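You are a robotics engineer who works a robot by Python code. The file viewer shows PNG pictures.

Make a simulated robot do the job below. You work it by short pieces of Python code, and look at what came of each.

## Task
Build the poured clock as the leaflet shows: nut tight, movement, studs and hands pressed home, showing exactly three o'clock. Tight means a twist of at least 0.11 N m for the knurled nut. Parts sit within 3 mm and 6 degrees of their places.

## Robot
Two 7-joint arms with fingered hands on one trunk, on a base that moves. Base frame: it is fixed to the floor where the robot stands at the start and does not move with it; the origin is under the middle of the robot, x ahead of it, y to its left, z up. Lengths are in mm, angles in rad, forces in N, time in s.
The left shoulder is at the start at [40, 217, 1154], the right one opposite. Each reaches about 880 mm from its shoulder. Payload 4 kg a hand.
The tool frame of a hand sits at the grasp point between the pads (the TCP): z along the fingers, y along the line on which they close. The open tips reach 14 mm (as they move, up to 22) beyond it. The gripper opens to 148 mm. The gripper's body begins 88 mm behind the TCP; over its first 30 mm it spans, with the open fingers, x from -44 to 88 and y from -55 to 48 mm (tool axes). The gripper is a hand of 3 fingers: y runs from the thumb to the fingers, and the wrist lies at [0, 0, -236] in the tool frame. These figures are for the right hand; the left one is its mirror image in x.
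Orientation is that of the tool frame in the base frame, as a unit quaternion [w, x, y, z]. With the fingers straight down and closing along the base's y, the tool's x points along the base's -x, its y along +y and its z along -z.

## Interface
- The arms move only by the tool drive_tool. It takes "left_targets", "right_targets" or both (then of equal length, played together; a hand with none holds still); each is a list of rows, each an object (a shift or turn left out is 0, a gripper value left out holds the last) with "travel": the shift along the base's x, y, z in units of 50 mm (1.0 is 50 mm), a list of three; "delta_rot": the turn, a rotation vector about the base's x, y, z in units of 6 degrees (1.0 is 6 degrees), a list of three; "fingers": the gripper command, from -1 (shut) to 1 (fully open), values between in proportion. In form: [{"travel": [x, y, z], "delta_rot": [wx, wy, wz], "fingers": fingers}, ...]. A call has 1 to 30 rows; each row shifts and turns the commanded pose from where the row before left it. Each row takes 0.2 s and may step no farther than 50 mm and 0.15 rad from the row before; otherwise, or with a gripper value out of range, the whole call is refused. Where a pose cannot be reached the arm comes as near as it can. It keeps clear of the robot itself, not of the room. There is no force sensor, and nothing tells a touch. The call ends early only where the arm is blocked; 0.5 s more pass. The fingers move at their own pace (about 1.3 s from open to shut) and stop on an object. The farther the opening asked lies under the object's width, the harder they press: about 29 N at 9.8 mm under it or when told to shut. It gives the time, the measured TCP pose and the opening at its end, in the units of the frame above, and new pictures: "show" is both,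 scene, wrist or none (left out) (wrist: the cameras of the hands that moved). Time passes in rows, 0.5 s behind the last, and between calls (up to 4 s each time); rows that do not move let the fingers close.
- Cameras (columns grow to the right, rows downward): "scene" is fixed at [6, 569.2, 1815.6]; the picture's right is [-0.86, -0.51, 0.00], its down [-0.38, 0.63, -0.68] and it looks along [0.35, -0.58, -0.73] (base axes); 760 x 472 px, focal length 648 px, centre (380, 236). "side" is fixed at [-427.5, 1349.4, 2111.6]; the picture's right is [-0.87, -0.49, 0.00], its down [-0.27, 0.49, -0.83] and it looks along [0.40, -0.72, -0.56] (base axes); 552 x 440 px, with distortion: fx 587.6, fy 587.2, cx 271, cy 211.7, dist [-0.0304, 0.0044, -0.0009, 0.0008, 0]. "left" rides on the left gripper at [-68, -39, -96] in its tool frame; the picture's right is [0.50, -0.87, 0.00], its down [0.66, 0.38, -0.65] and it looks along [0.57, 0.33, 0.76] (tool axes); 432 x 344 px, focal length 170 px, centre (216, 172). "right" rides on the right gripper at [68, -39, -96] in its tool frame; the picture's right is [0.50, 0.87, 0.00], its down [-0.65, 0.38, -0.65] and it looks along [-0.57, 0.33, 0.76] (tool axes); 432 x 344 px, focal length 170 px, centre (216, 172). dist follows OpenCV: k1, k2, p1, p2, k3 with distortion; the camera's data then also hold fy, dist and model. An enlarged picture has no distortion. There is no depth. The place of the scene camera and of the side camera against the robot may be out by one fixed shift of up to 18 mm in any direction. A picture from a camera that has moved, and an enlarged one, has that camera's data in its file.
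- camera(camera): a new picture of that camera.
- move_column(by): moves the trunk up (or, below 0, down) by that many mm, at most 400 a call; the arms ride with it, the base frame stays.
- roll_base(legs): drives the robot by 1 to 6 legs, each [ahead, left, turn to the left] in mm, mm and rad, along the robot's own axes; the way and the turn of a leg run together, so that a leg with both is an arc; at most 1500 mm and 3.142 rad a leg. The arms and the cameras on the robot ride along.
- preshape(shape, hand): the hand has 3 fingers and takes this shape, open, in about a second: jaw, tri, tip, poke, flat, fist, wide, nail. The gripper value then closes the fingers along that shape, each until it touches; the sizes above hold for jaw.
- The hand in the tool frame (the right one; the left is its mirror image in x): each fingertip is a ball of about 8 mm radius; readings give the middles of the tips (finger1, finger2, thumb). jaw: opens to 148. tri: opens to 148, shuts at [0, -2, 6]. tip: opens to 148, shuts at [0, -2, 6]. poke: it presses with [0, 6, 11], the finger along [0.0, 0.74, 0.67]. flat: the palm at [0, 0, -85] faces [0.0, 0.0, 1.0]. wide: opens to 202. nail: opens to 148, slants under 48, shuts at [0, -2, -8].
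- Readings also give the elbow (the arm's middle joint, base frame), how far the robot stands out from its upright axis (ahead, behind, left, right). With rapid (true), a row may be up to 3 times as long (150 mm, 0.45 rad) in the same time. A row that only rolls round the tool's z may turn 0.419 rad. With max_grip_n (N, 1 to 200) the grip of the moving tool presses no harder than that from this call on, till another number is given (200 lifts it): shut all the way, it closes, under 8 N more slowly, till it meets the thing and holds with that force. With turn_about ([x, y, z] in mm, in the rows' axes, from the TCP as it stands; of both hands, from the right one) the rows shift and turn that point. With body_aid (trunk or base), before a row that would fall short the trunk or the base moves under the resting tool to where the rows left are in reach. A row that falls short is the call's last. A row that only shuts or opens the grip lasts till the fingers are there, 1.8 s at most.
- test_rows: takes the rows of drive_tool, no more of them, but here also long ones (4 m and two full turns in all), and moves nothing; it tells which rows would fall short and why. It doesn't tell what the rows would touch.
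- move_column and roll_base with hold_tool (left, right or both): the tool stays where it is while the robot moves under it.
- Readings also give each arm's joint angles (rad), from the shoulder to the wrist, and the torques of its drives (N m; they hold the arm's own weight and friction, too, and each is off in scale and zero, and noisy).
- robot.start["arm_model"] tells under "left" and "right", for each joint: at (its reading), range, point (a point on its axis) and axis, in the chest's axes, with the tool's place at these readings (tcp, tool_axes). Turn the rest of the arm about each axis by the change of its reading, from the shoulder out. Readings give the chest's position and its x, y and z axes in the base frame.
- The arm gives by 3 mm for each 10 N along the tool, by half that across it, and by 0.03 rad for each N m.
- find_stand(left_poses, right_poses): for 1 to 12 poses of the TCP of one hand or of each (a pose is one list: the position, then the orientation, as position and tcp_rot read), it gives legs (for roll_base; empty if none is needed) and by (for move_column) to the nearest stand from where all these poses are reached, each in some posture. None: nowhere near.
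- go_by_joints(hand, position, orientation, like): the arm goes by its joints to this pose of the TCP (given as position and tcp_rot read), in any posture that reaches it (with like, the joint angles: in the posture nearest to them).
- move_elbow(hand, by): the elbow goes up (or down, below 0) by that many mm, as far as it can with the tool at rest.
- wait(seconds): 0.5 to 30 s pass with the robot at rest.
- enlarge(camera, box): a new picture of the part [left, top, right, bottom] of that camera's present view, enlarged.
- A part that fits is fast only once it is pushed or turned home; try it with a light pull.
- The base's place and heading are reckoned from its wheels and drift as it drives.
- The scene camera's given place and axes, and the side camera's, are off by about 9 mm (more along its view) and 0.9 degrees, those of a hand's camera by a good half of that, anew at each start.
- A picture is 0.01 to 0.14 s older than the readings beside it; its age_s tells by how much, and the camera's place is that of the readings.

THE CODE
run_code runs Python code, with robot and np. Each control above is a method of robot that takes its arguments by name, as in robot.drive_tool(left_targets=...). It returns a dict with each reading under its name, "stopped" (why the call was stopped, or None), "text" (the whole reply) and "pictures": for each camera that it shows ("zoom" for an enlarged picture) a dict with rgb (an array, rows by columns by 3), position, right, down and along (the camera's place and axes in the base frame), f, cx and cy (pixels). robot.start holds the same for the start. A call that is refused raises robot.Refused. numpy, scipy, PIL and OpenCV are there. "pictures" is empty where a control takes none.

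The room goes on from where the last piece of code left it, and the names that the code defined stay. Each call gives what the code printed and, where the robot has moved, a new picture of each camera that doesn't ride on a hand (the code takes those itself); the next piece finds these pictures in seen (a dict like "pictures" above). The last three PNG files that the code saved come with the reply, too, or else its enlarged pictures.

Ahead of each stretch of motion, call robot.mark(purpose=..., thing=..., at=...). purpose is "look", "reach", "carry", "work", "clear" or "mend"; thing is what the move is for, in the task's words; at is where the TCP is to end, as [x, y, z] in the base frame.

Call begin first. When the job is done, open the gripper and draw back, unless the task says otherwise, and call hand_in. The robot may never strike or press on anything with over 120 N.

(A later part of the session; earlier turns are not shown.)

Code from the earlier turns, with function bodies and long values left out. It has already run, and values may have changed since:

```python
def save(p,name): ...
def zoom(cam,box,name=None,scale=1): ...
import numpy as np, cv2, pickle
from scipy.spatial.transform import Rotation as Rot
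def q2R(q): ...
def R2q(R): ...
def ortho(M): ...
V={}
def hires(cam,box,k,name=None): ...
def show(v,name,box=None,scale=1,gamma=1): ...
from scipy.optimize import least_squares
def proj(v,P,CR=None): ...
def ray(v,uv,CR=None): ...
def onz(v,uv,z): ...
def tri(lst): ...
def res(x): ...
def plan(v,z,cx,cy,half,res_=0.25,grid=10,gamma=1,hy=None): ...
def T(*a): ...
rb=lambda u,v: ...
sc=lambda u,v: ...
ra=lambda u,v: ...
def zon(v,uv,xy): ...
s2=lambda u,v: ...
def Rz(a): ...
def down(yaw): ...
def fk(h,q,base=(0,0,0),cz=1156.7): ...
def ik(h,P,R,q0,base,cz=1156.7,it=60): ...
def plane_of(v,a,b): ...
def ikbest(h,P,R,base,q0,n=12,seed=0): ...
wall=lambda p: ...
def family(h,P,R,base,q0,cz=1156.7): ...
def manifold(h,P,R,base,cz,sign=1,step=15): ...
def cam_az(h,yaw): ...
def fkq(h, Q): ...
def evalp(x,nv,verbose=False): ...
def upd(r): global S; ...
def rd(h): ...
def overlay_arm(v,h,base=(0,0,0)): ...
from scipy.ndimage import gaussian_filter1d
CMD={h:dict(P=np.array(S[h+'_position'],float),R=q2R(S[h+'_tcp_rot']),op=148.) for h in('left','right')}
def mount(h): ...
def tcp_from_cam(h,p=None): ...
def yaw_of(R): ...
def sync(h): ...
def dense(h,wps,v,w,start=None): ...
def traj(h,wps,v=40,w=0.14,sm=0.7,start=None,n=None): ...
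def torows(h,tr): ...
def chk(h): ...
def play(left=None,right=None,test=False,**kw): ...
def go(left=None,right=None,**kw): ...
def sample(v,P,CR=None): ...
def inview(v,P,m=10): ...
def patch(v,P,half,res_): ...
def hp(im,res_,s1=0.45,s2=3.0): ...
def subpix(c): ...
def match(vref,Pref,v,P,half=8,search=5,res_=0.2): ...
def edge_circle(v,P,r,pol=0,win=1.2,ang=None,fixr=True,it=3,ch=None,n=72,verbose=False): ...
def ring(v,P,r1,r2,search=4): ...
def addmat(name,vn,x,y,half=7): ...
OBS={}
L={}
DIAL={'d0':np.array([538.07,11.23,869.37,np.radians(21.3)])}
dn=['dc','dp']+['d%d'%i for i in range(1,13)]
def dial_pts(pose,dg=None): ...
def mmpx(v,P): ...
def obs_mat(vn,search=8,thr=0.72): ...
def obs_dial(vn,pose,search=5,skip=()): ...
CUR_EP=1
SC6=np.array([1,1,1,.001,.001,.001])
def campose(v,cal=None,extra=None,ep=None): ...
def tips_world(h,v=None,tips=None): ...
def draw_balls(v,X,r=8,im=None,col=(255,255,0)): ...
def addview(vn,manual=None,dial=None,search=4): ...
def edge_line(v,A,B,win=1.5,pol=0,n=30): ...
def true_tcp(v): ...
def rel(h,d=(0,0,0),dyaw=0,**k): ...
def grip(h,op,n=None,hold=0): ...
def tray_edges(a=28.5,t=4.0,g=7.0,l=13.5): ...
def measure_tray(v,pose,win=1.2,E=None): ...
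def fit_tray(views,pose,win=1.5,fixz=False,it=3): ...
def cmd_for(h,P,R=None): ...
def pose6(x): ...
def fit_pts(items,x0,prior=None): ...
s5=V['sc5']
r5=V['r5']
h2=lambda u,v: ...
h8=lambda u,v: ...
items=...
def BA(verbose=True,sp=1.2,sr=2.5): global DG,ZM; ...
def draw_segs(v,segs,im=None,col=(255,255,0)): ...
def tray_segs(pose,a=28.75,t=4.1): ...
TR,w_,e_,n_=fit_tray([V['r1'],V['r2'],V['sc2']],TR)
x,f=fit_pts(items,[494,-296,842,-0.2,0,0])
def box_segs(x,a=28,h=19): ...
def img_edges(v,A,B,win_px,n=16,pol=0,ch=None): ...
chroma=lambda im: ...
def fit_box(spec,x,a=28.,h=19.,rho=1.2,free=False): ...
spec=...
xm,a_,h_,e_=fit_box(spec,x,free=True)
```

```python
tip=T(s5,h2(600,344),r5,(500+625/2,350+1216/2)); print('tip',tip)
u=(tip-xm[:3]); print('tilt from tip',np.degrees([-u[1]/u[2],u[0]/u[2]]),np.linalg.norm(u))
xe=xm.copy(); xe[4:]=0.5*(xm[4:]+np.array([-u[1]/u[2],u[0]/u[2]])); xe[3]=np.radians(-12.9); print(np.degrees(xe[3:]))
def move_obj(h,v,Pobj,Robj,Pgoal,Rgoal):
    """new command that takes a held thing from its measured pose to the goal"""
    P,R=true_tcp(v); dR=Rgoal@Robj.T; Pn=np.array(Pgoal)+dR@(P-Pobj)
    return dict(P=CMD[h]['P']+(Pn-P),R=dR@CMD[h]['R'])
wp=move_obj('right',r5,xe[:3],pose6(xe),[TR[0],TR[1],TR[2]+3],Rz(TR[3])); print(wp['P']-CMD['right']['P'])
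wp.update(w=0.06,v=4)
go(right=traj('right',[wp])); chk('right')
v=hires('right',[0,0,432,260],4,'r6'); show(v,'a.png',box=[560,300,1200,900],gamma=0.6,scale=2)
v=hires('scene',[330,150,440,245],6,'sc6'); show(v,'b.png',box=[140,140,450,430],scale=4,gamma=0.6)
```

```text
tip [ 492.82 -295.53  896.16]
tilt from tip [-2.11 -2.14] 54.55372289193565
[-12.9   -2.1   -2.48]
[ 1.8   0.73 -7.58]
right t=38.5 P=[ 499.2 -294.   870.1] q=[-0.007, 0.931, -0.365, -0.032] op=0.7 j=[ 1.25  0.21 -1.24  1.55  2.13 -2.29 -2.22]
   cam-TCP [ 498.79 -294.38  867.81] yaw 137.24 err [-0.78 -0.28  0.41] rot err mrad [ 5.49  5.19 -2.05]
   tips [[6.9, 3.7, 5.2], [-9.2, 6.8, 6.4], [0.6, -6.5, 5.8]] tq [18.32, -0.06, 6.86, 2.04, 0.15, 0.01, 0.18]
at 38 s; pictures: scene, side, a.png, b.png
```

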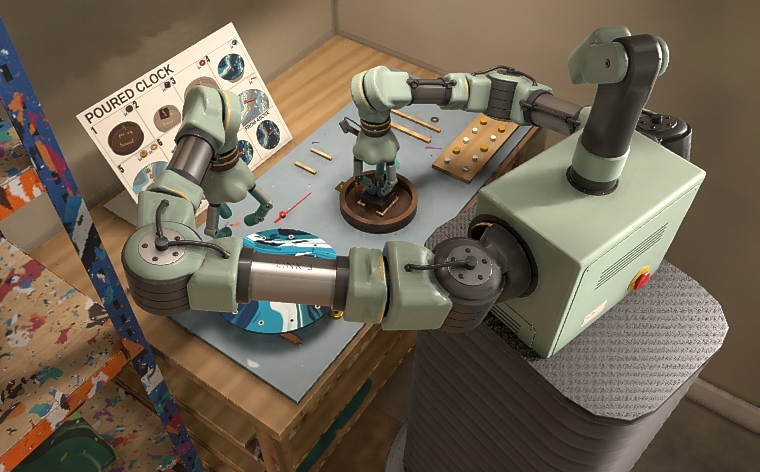

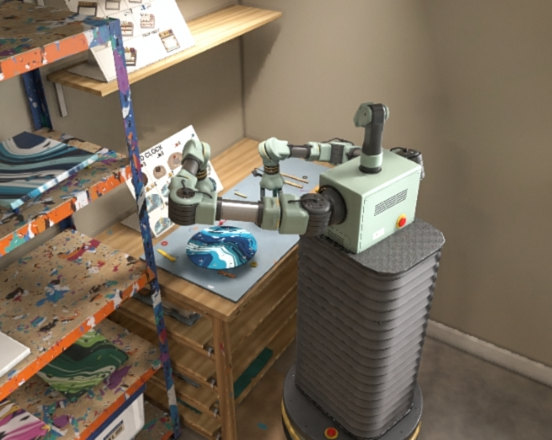

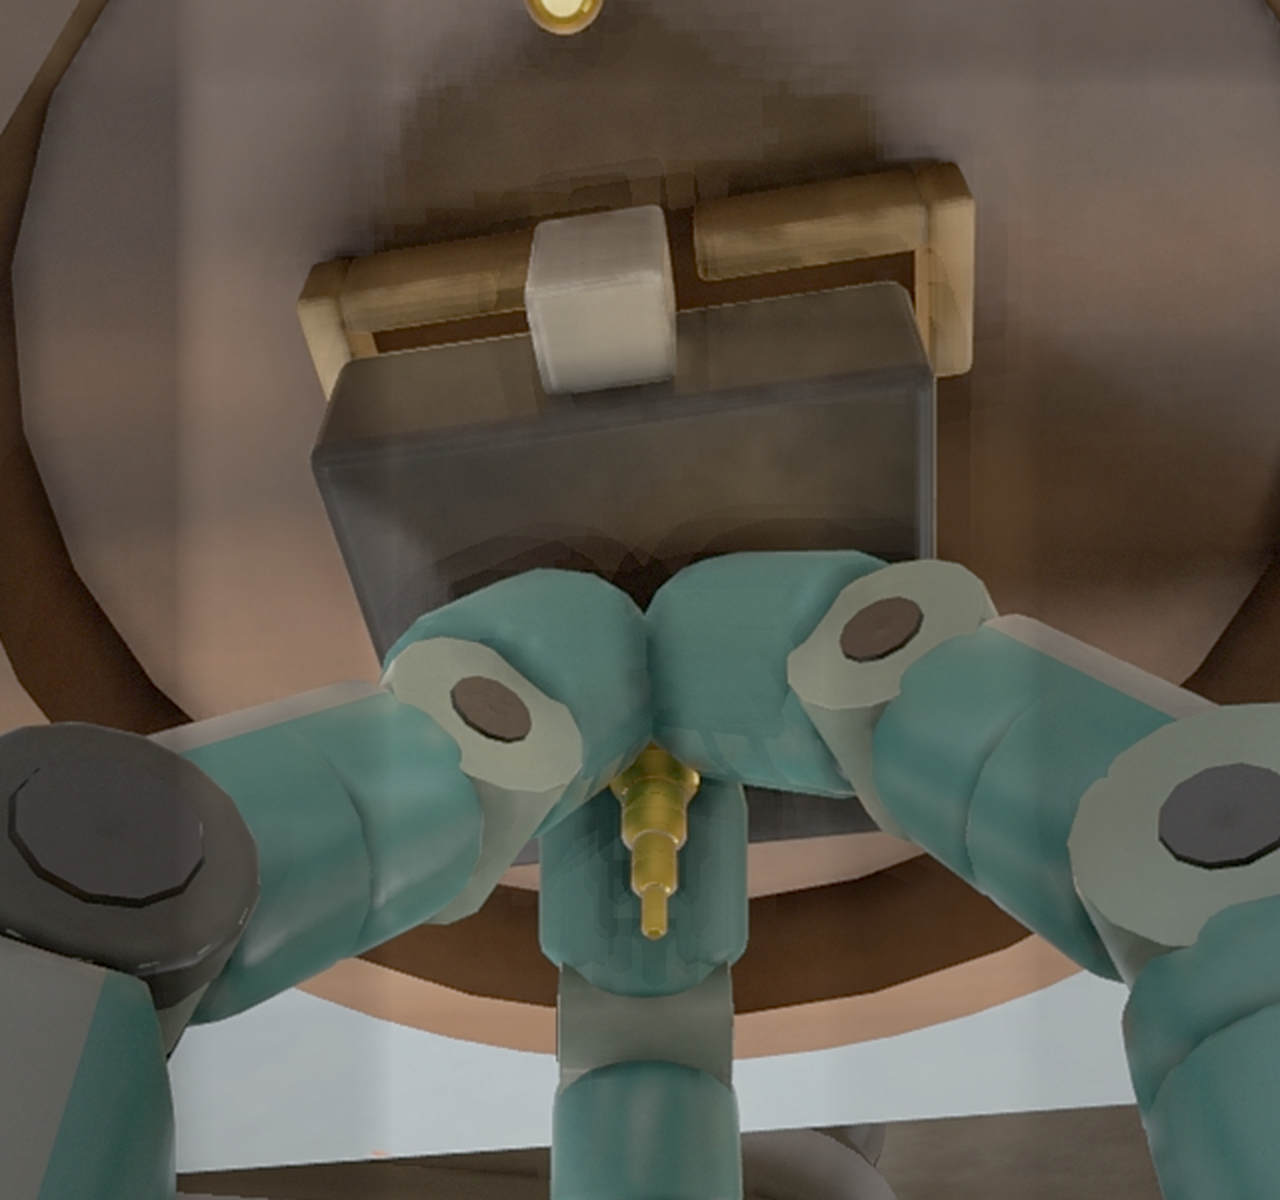

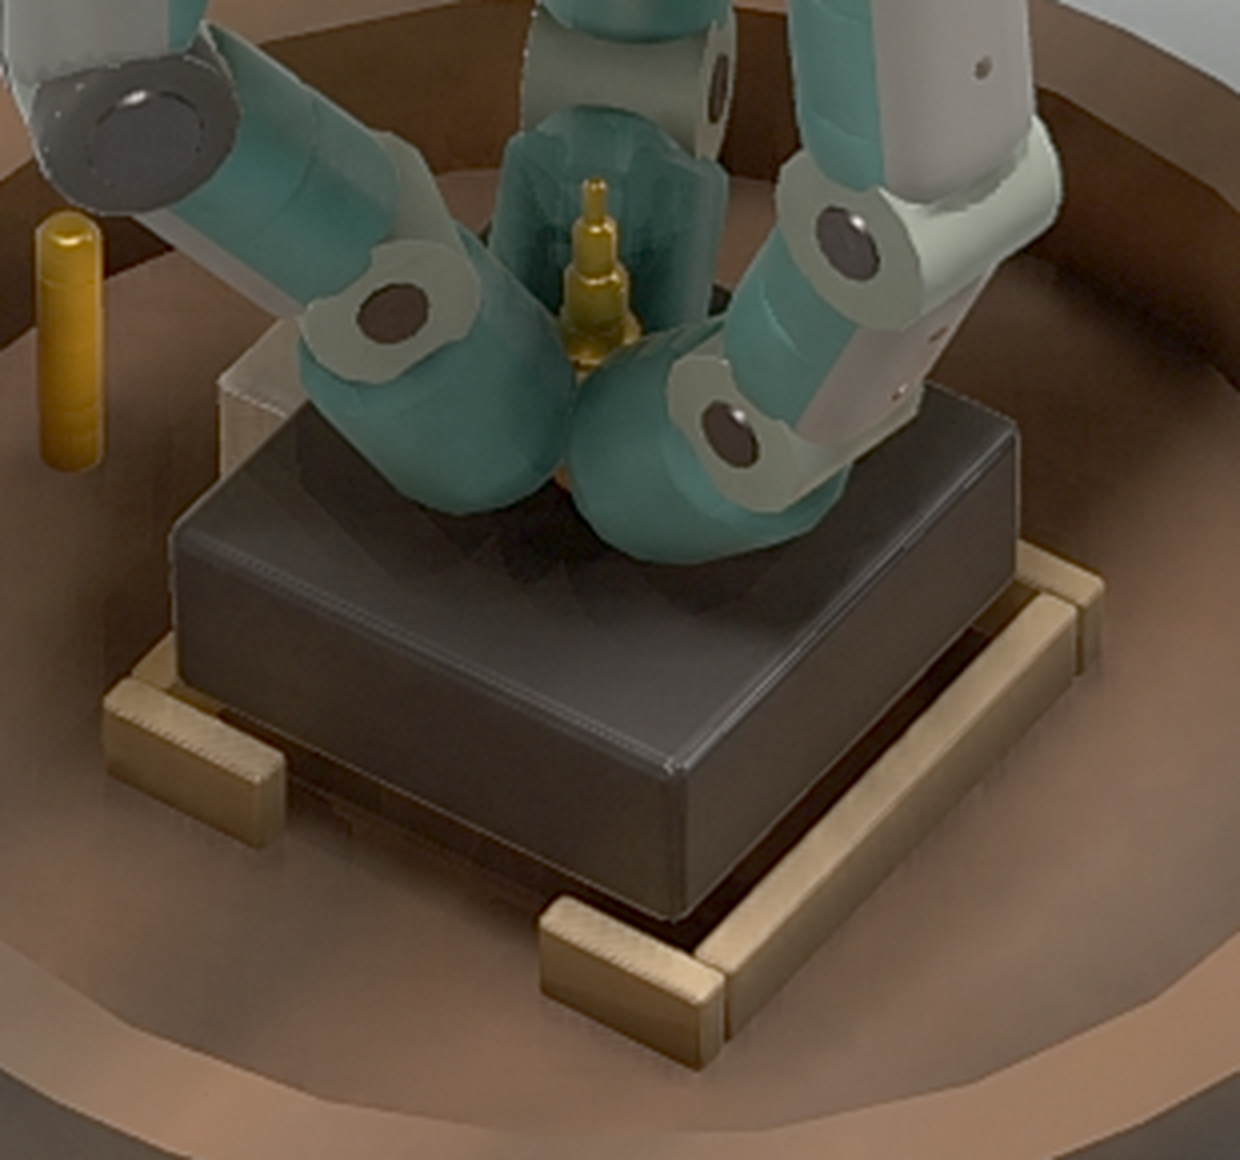

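```python
def pnp(v,X,uv,sig=None,sp=1.3,sr=3.0):
    X=np.array(X,float);uv=np.array(uv,float); sig=np.full(len(X),0.1) if sig is None else np.array(sig)
    def res(x):
        CR=campose(v,extra=x*SC6); mp=((X-CR[0])@CR[1][:,2])/v['f']
        return np.r_[((proj(v,X,CR)-uv)*(mp/sig)[:,None]).ravel(),x/([sp]*3+[sr]*3)]
    s=least_squares(res,v.get('e',np.zeros(6))/SC6,loss='soft_l1'); v['e']=s.x*SC6
    return np.linalg.norm(s.fun[:-6].reshape(-1,2),axis=1)*sig
def localize(vn,dial=None,extra=None,search=4,quiet=False,mat=True,skip=()):
    v=V[vn]; v.setdefault('ep',CUR_EP); v.setdefault('e',np.zeros(6))
    for k,se in enumerate((search,1.5)):
        o=obs_mat(vn,se,0.6) if mat else {}
        P={n:L[n] for n in o}
        if dial is not None:
            od=obs_dial(vn,dial,se,skip); D=dial_pts(dial); o.update(od); P.update({n:D[n] for n in od})
        for n,(X,uv) in (extra or {}).items(): o[n]=uv;P[n]=X
        if not o: print('no landmarks'); return
        e=pnp(v,[P[n] for n in o],[o[n] for n in o],[0.07 if n in dn else 0.15 for n in o])
    if not quiet: print(vn,'e',v['e']/SC6,{n:round(float(a),2) for n,a in zip(o,e)})
    return o
r6=V['r6']; s6=V['sc6']
localize('r6',DIAL['d0'],extra={'pin':(L['pin'],(560+565/2,300-4/2))})
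tip=T(s6,(140+594/4,140+187/4),r6,(560+654/2,300+933/2)); print('tip',tip, tip-TR[:3])
spec=[(r6,((1,1,0),(1,-1,0),0.05,0.3),chroma),(r6,((1,1,0),(1,-1,0),0.66,0.95),chroma),(r6,((1,1,1),(-1,1,1),0.03,0.35),chroma),(r6,((1,-1,1),(-1,-1,1),0.03,0.28),chroma),
      (r6,((-1,-1,1),(-1,1,1),0.08,0.35),chroma),
      (s6,((-1,-1,0),(-1,1,0),0.15,0.95),chroma),(s6,((1,1,0),(1,1,1),0.4,0.9),chroma),(s6,((-1,-1,0),(-1,-1,1),0.3,0.9),chroma),(s6,((-1,-1,1),(1,-1,1),0.02,0.15),chroma),(s6,((1,1,1),(1,-1,1),0.02,0.25),chroma),(s6,((1,1,0),(-1,1,0),0.25,0.7),None)]
xm,a_,h_,e_=fit_box(spec,np.r_[tip[0],tip[1],tip[2]-54.5,TR[3],0,0],a=28,h=20); print(xm[:3]-TR[:3],np.degrees(xm[3:]),e_)
show(draw_segs(r6,box_segs(xm,28,20),draw_segs(r6,tray_segs(TR)),(255,0,0)),'a.png',box=[660,350,1100,800],scale=2.5,gamma=0.6)
show(draw_segs(s6,box_segs(xm,28,20),draw_segs(s6,tray_segs(TR)),(255,0,0)),'b.png',box=[140,140,450,430],scale=4,gamma=0.6)
```

```text
r6 e [ 0.29  1.27  0.24 -0.16  1.63 -0.39] {'m7': 0.09, 'm9': 0.18, 'm14': 0.29, 'm34': 0.06, 'm22': 0.73, 'pin': 0.39}
tip [ 496.4  -293.94  888.63] [ 1.09  2.15 57.45]
[0.32 1.57 2.66] [-3.67 -0.69 -0.3 ] [0.04 0.12 0.06 0.24 0.32 0.14 0.09 0.13 0.03 0.09 0.07]
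at 38 s; pictures: a.png, b.png
```

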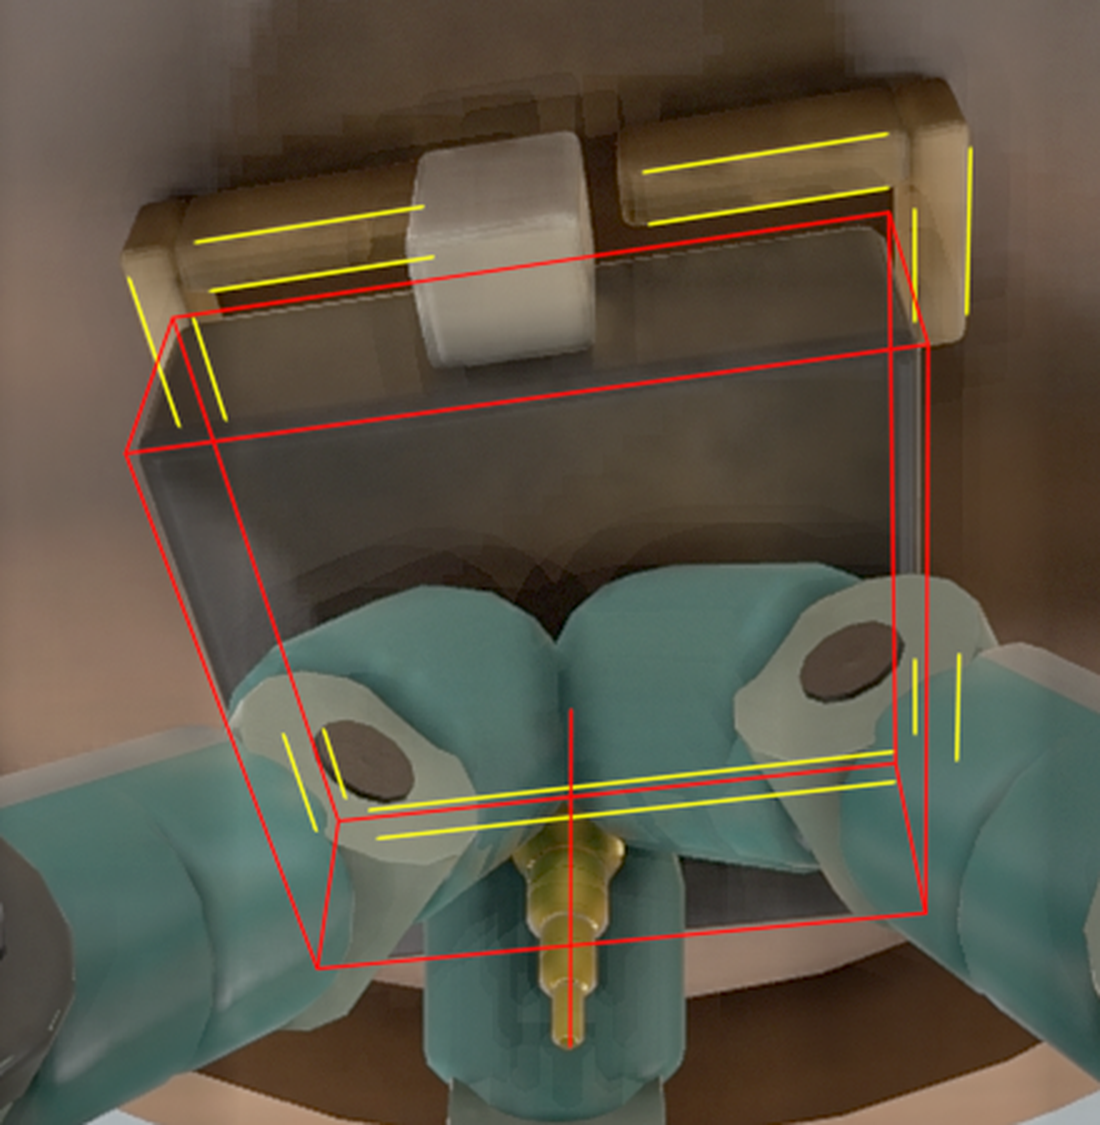

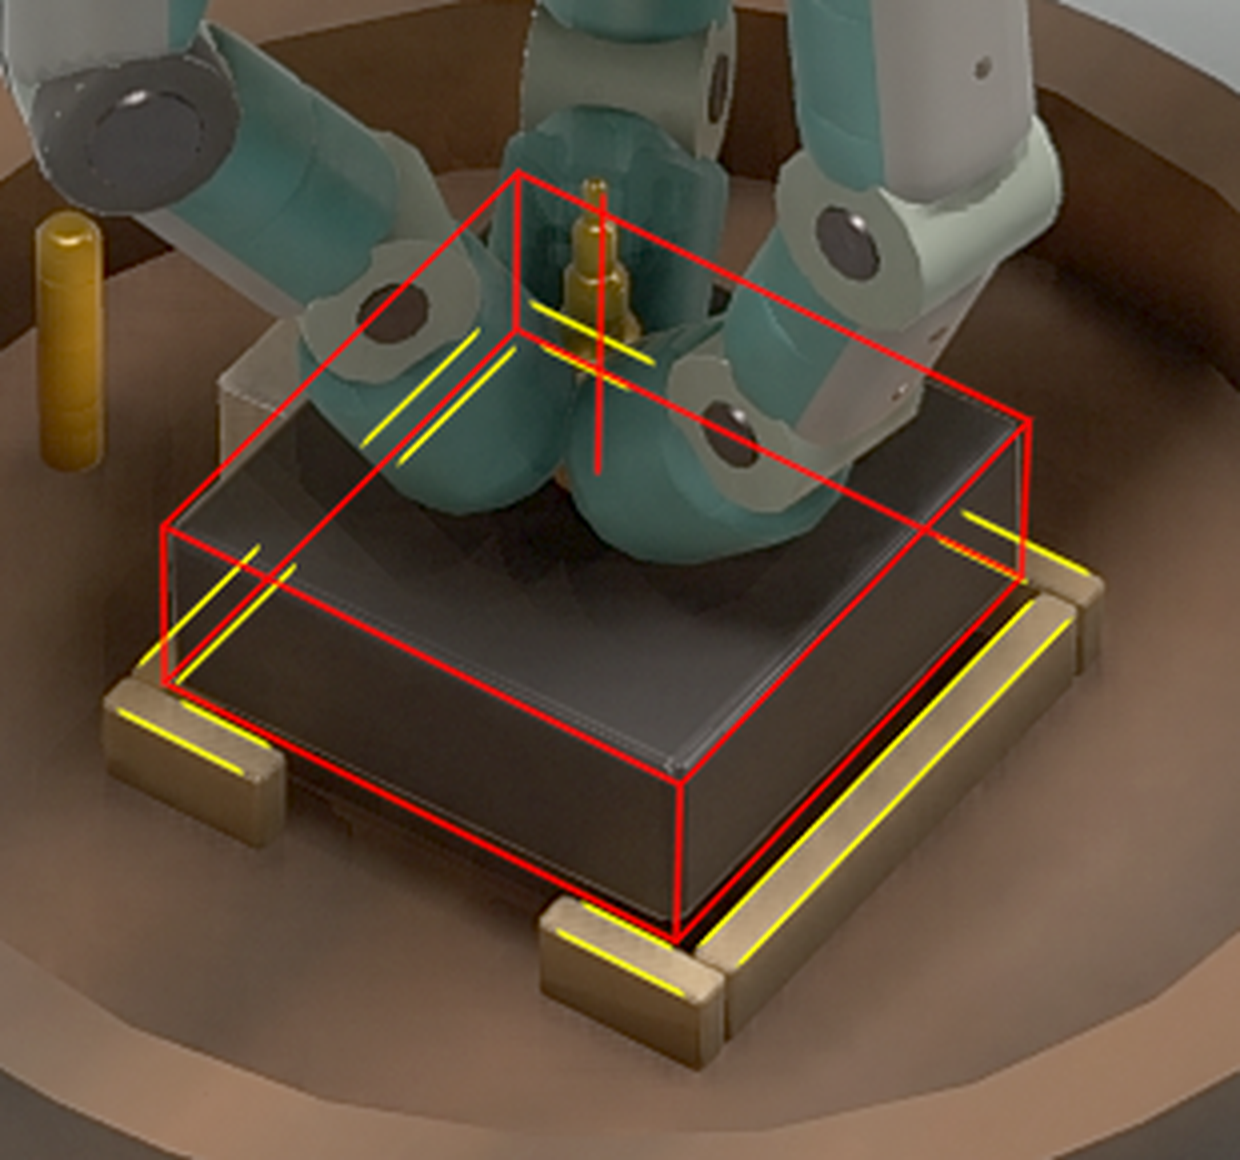

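```python
go(right=traj('right',[rel('right',(-0.4,-1.5,-0.7),n=1.5),rel('right',(-0.4,-1.5,-6.5),v=3)],sm=0.4)); chk('right')
v=hires('right',[0,0,432,260],4,'r7'); show(v,'a.png',box=[560,300,1200,900],gamma=0.6,scale=2)
v=hires('scene',[330,150,440,245],6,'sc7'); show(v,'b.png',box=[140,140,450,430],scale=4,gamma=0.6)
```

```text
right t=40.1 P=[ 499.1 -296.8  863.1] q=[-0.007, 0.931, -0.365, -0.032] op=0.8 j=[ 1.24  0.21 -1.24  1.55  2.12 -2.29 -2.23]
   cam-TCP [ 498.15 -295.01  863.38] yaw 137.23 err [-1.02  0.59  2.47] rot err mrad [ 6.12  4.63 -2.25]
   tips [[6.9, 3.7, 5.2], [-9.2, 6.8, 6.4], [0.6, -6.5, 5.8]] tq [16.78, -0.08, 6.02, 2.13, 0.2, -0.06, 0.2]
at 40 s; pictures: scene, side, a.png, b.png
```

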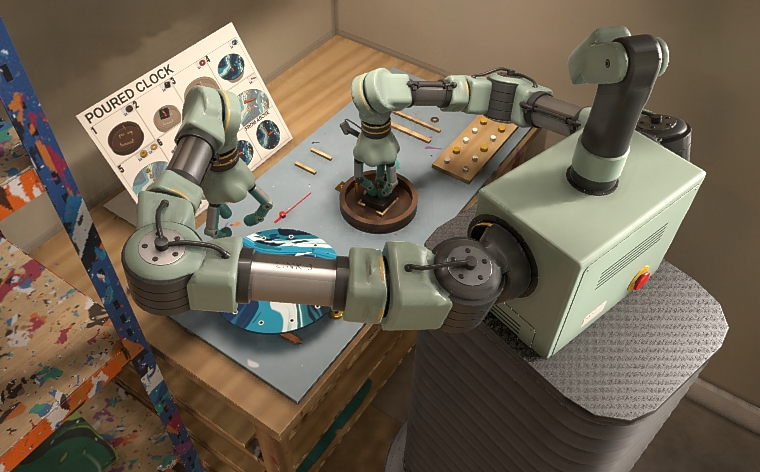

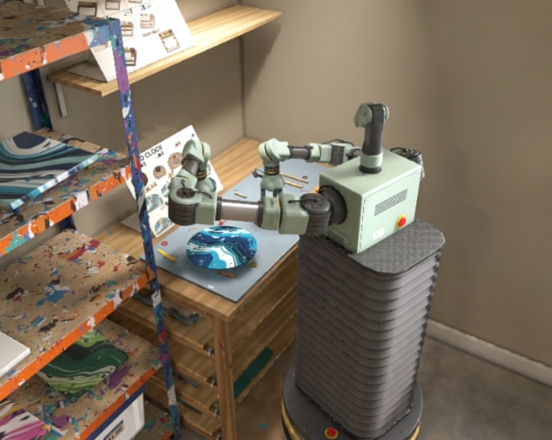

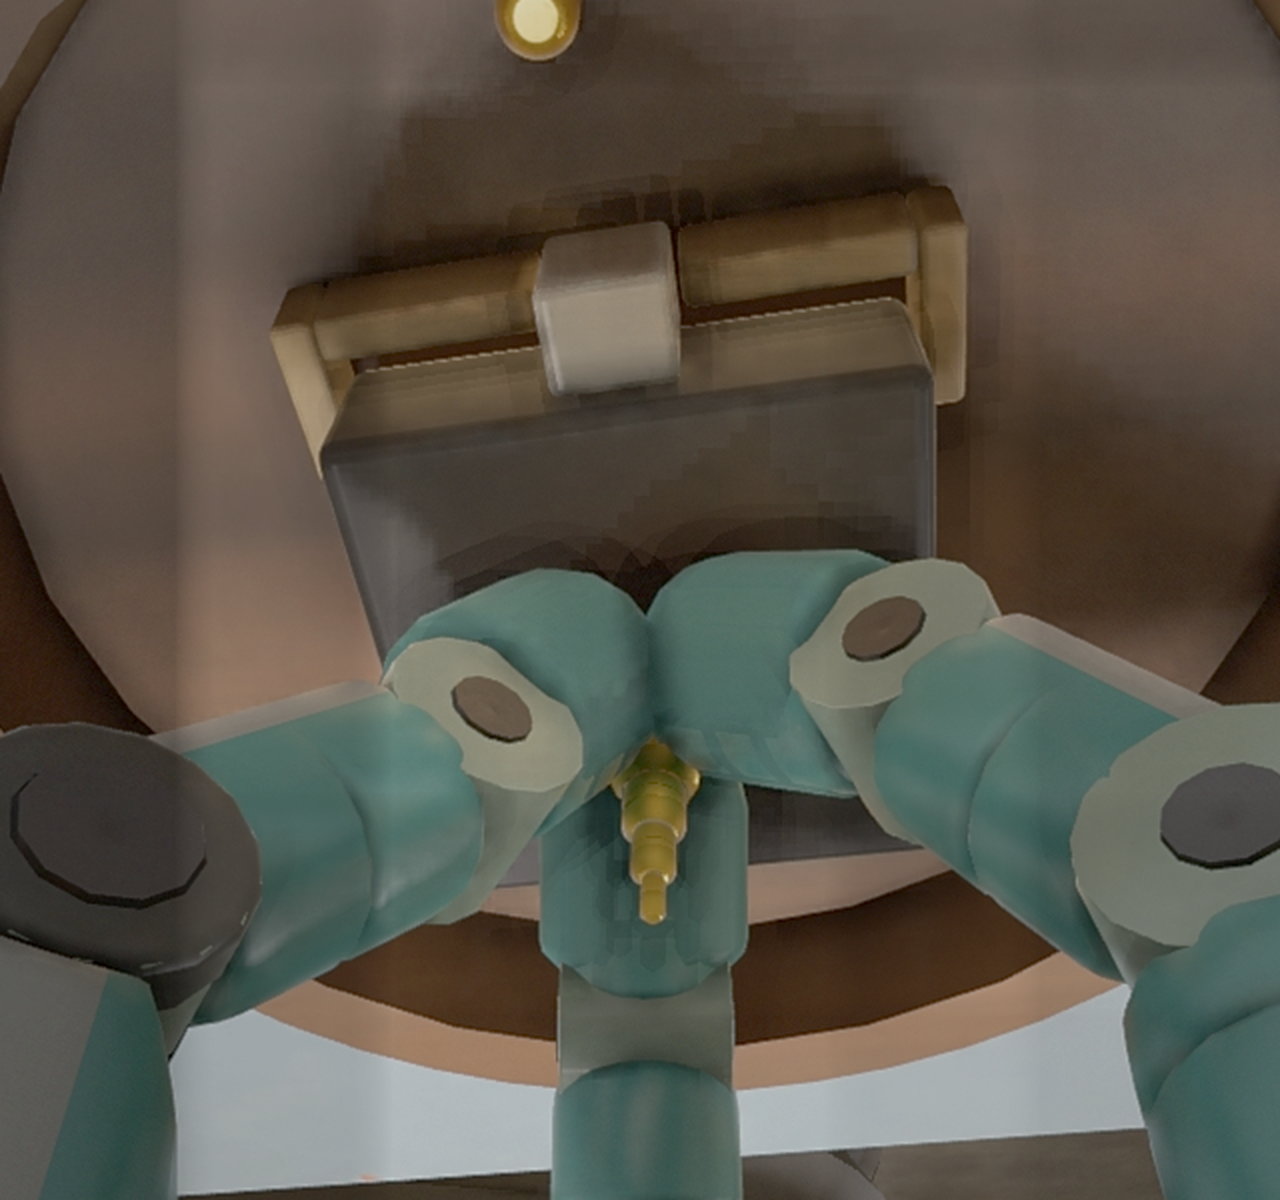

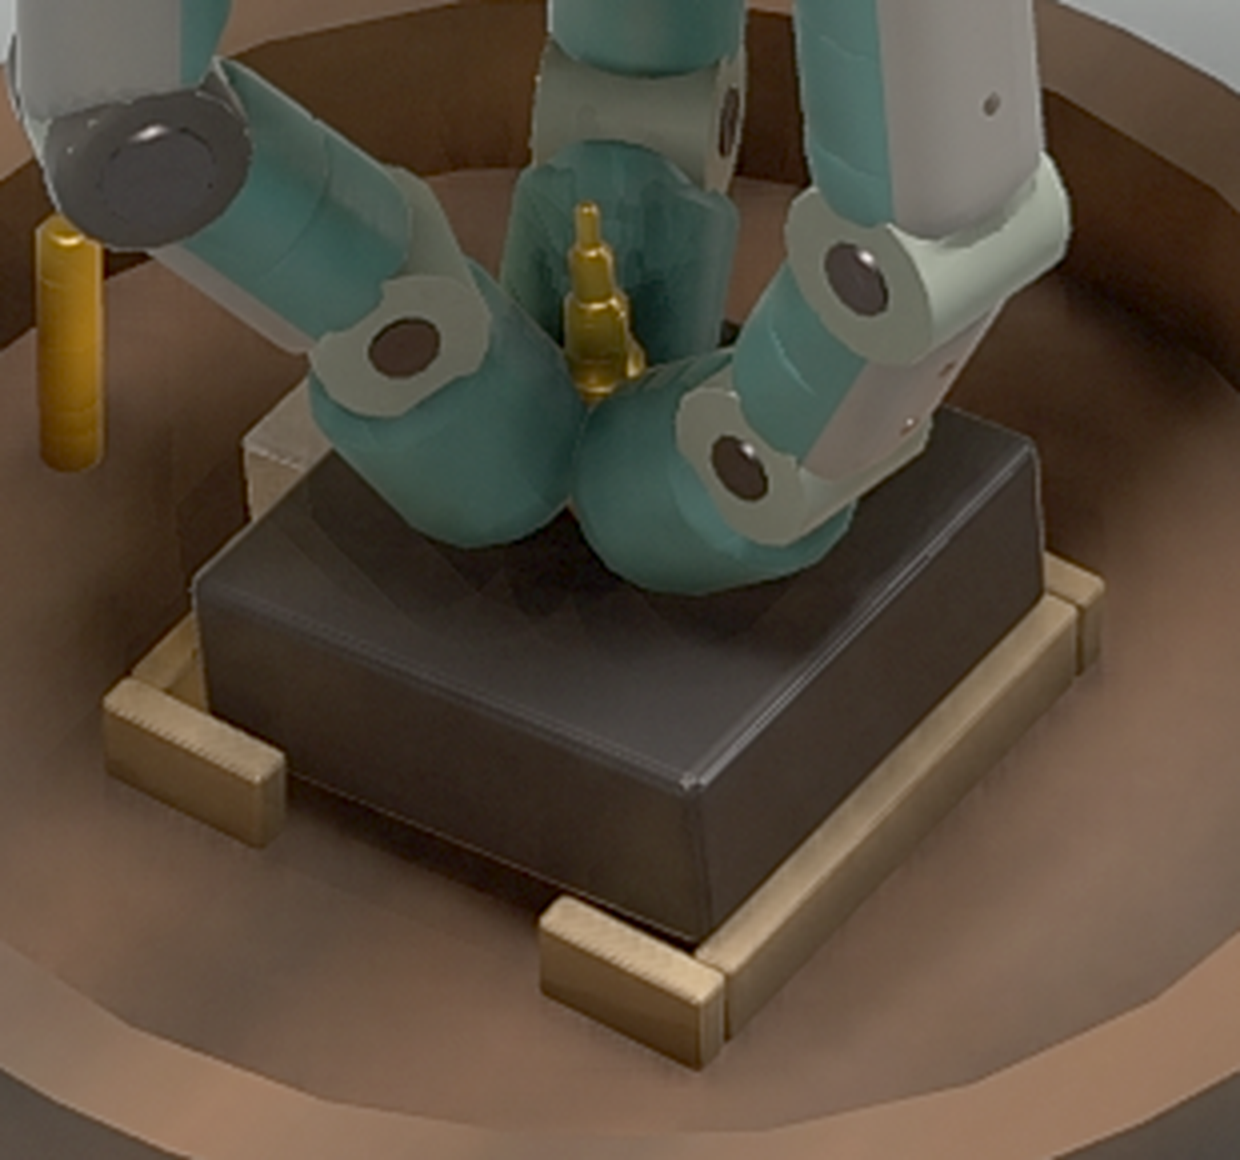

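```python
r7=V['r7']; s7=V['sc7']
localize('r7',DIAL['d0'],extra={'pin':(L['pin'],(560+538/2,300+20/2))})
print('hand moved',true_tcp(r7)[0]-true_tcp(r6)[0])
tip=T(s7,(140+586/4,140+210/4),r7,(560+652/2,300+917/2)); print('tip',tip-TR[:3])
spec=[(r7,((1,1,0),(1,-1,0),0.05,0.3),chroma),(r7,((1,1,0),(1,-1,0),0.66,0.95),chroma),(r7,((1,1,1),(-1,1,1),0.03,0.35),chroma),(r7,((1,-1,1),(-1,-1,1),0.03,0.28),chroma),
      (r7,((-1,-1,1),(-1,1,1),0.08,0.35),chroma),
      (s7,((-1,-1,0),(-1,1,0),0.15,0.95),chroma),(s7,((1,1,0),(1,1,1),0.2,0.9),chroma),(s7,((-1,-1,0),(-1,-1,1),0.3,0.9),chroma),(s7,((-1,-1,1),(1,-1,1),0.02,0.15),chroma),(s7,((1,1,1),(1,-1,1),0.02,0.25),chroma),(s7,((1,1,0),(-1,1,0),0.25,0.7),None)]
xm7,a_,h_,e_=fit_box(spec,np.r_[TR[0]-1,TR[1],TR[2]-1.5,TR[3],0,0.06],a=28,h=20,rho=1.5); print(xm7[:3]-TR[:3],np.degrees(xm7[3:]),e_)
show(draw_segs(r7,box_segs(xm7,28,20),draw_segs(r7,tray_segs(TR)),(255,0,0)),'a.png',box=[660,350,1100,800],scale=2.5,gamma=0.6)
show(draw_segs(s7,box_segs(xm7,28,20),draw_segs(s7,tray_segs(TR)),(255,0,0)),'b.png',box=[140,140,450,430],scale=4,gamma=0.6)
```

```text
r7 e [ 0.6   0.18 -0.61  0.04  0.9  -0.61] {'m7': 0.14, 'm9': 0.13, 'm14': 0.3, 'm34': 0.03, 'm22': 0.97, 'd5': 0.02, 'pin': 0.38}
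hand moved [-0.26 -1.68 -5.34]
tip [ 2.97  0.18 52.22]
[-2.56  0.41 -2.28] [-4.12  0.59  5.88] [0.03 0.15 0.04 0.03 0.47 0.2  0.16 0.18 0.04 0.06 0.04]
at 40 s; pictures: a.png, b.png
```

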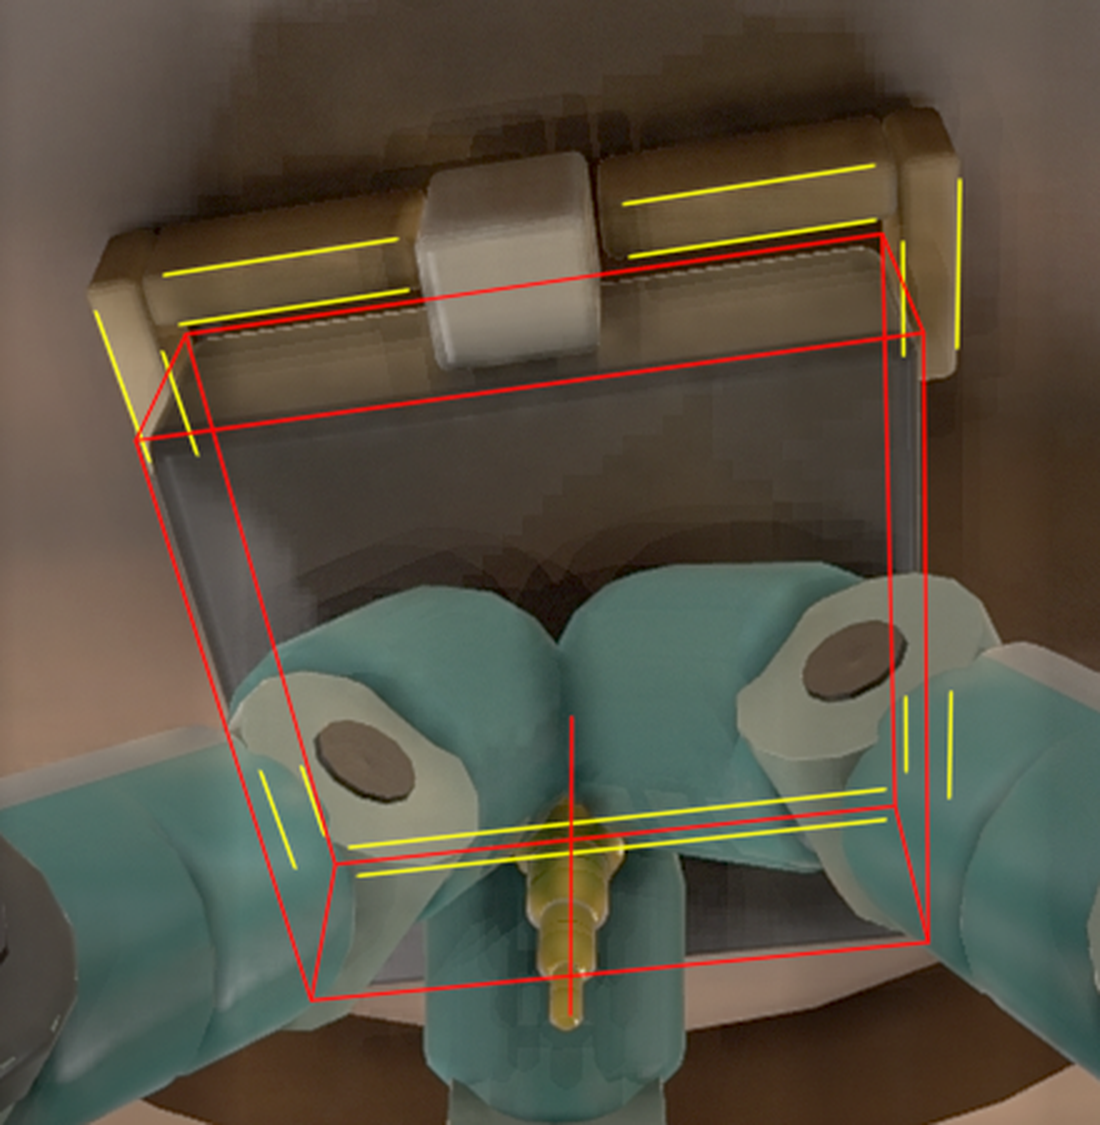

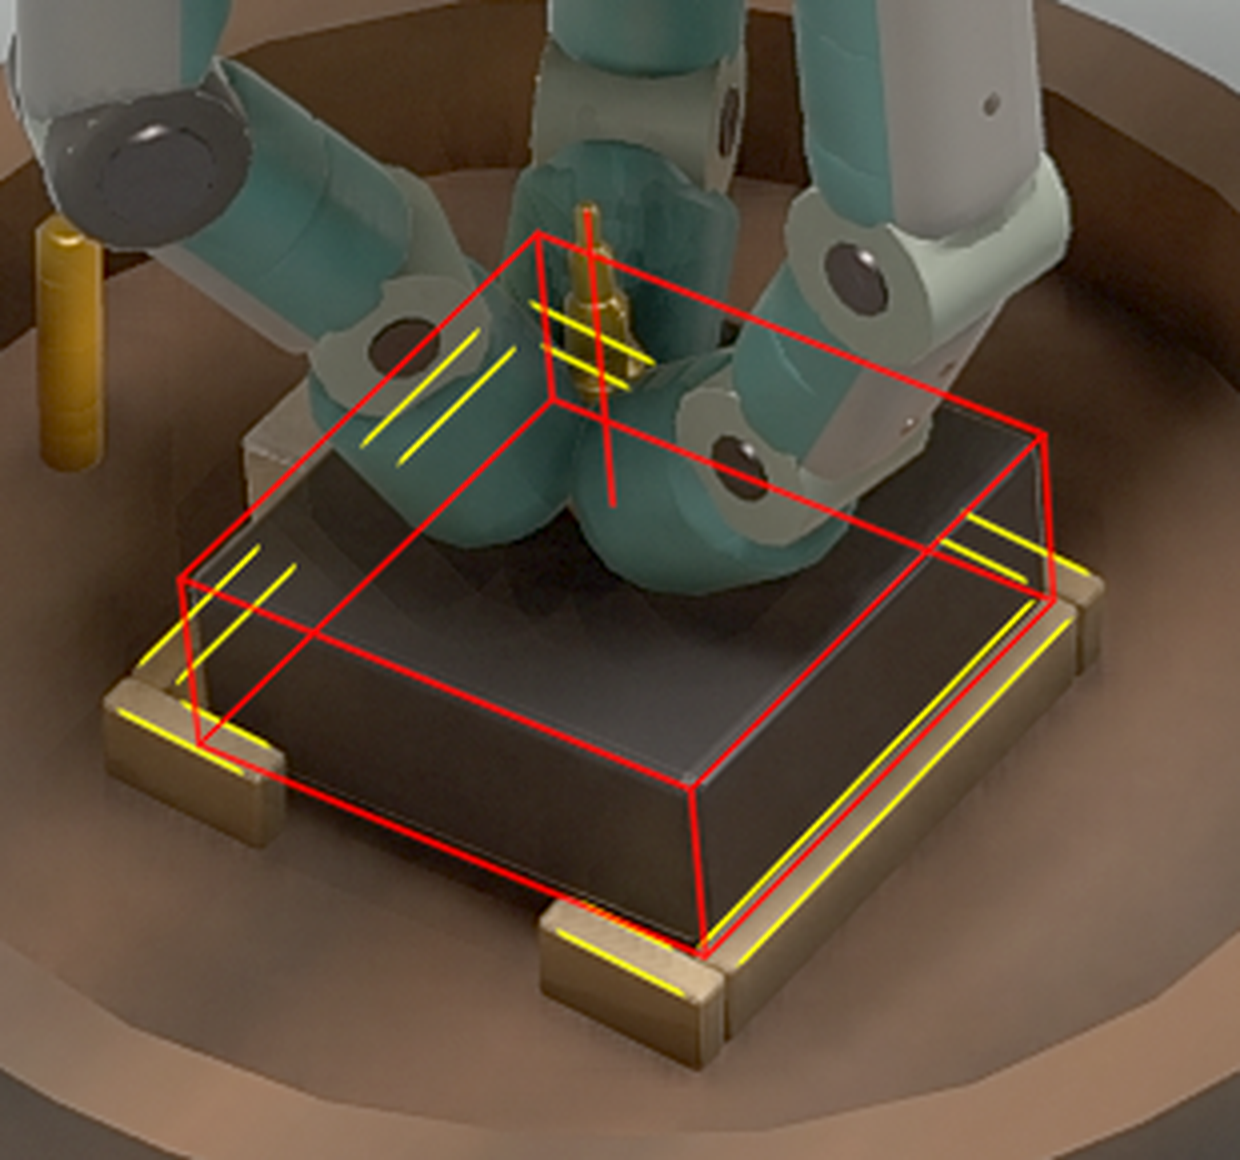

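```python
robot.mark(purpose='carry',thing='movement',at=[497,-296,857])
Ry=lambda a:Rot.from_rotvec([0,np.radians(a),0]).as_matrix()
w1=move_obj('right',r7,xm7[:3],pose6(xm7),TR[:3]+[0.3,0,-1.0],Ry(3.2)@Rz(TR[3])); w2=move_obj('right',r7,xm7[:3],pose6(xm7),TR[:3]+[0.2,0,-4.0],Rz(TR[3]))
print(w1['P']-CMD['right']['P'],w2['P']-CMD['right']['P'])
w1['n']=2;w2['n']=2.5
go(right=traj('right',[w1,w2],sm=0.4)); chk('right')
v=hires('right',[0,0,432,260],4,'r8'); show(v,'a.png',box=[560,300,1200,900],gamma=0.6,scale=2)
v=hires('scene',[330,150,440,245],6,'sc8'); show(v,'b.png',box=[140,140,450,430],scale=4,gamma=0.6)
```

```text
[ 1.26 -0.04  1.51] [-0.75 -0.04 -1.3 ]
right t=42.7 P=[ 498.9 -295.4  862.3] q=[-0.019, 0.932, -0.362, 0.019] op=1.2 j=[ 1.2   0.24 -1.22  1.67  2.   -2.26 -2.21]
   cam-TCP [ 498.41 -295.38  861.61] yaw 137.74 err [-0.01  0.26  2.  ] rot err mrad [ 2.61  4.28 -0.86]
   tips [[6.9, 3.7, 5.2], [-9.3, 5.8, 5.3], [0.6, -6.5, 5.8]] tq [17.88, -0.56, 6.91, 2.14, -0.22, -0.03, 0.18]
at 43 s; pictures: scene, side, a.png, b.png
```

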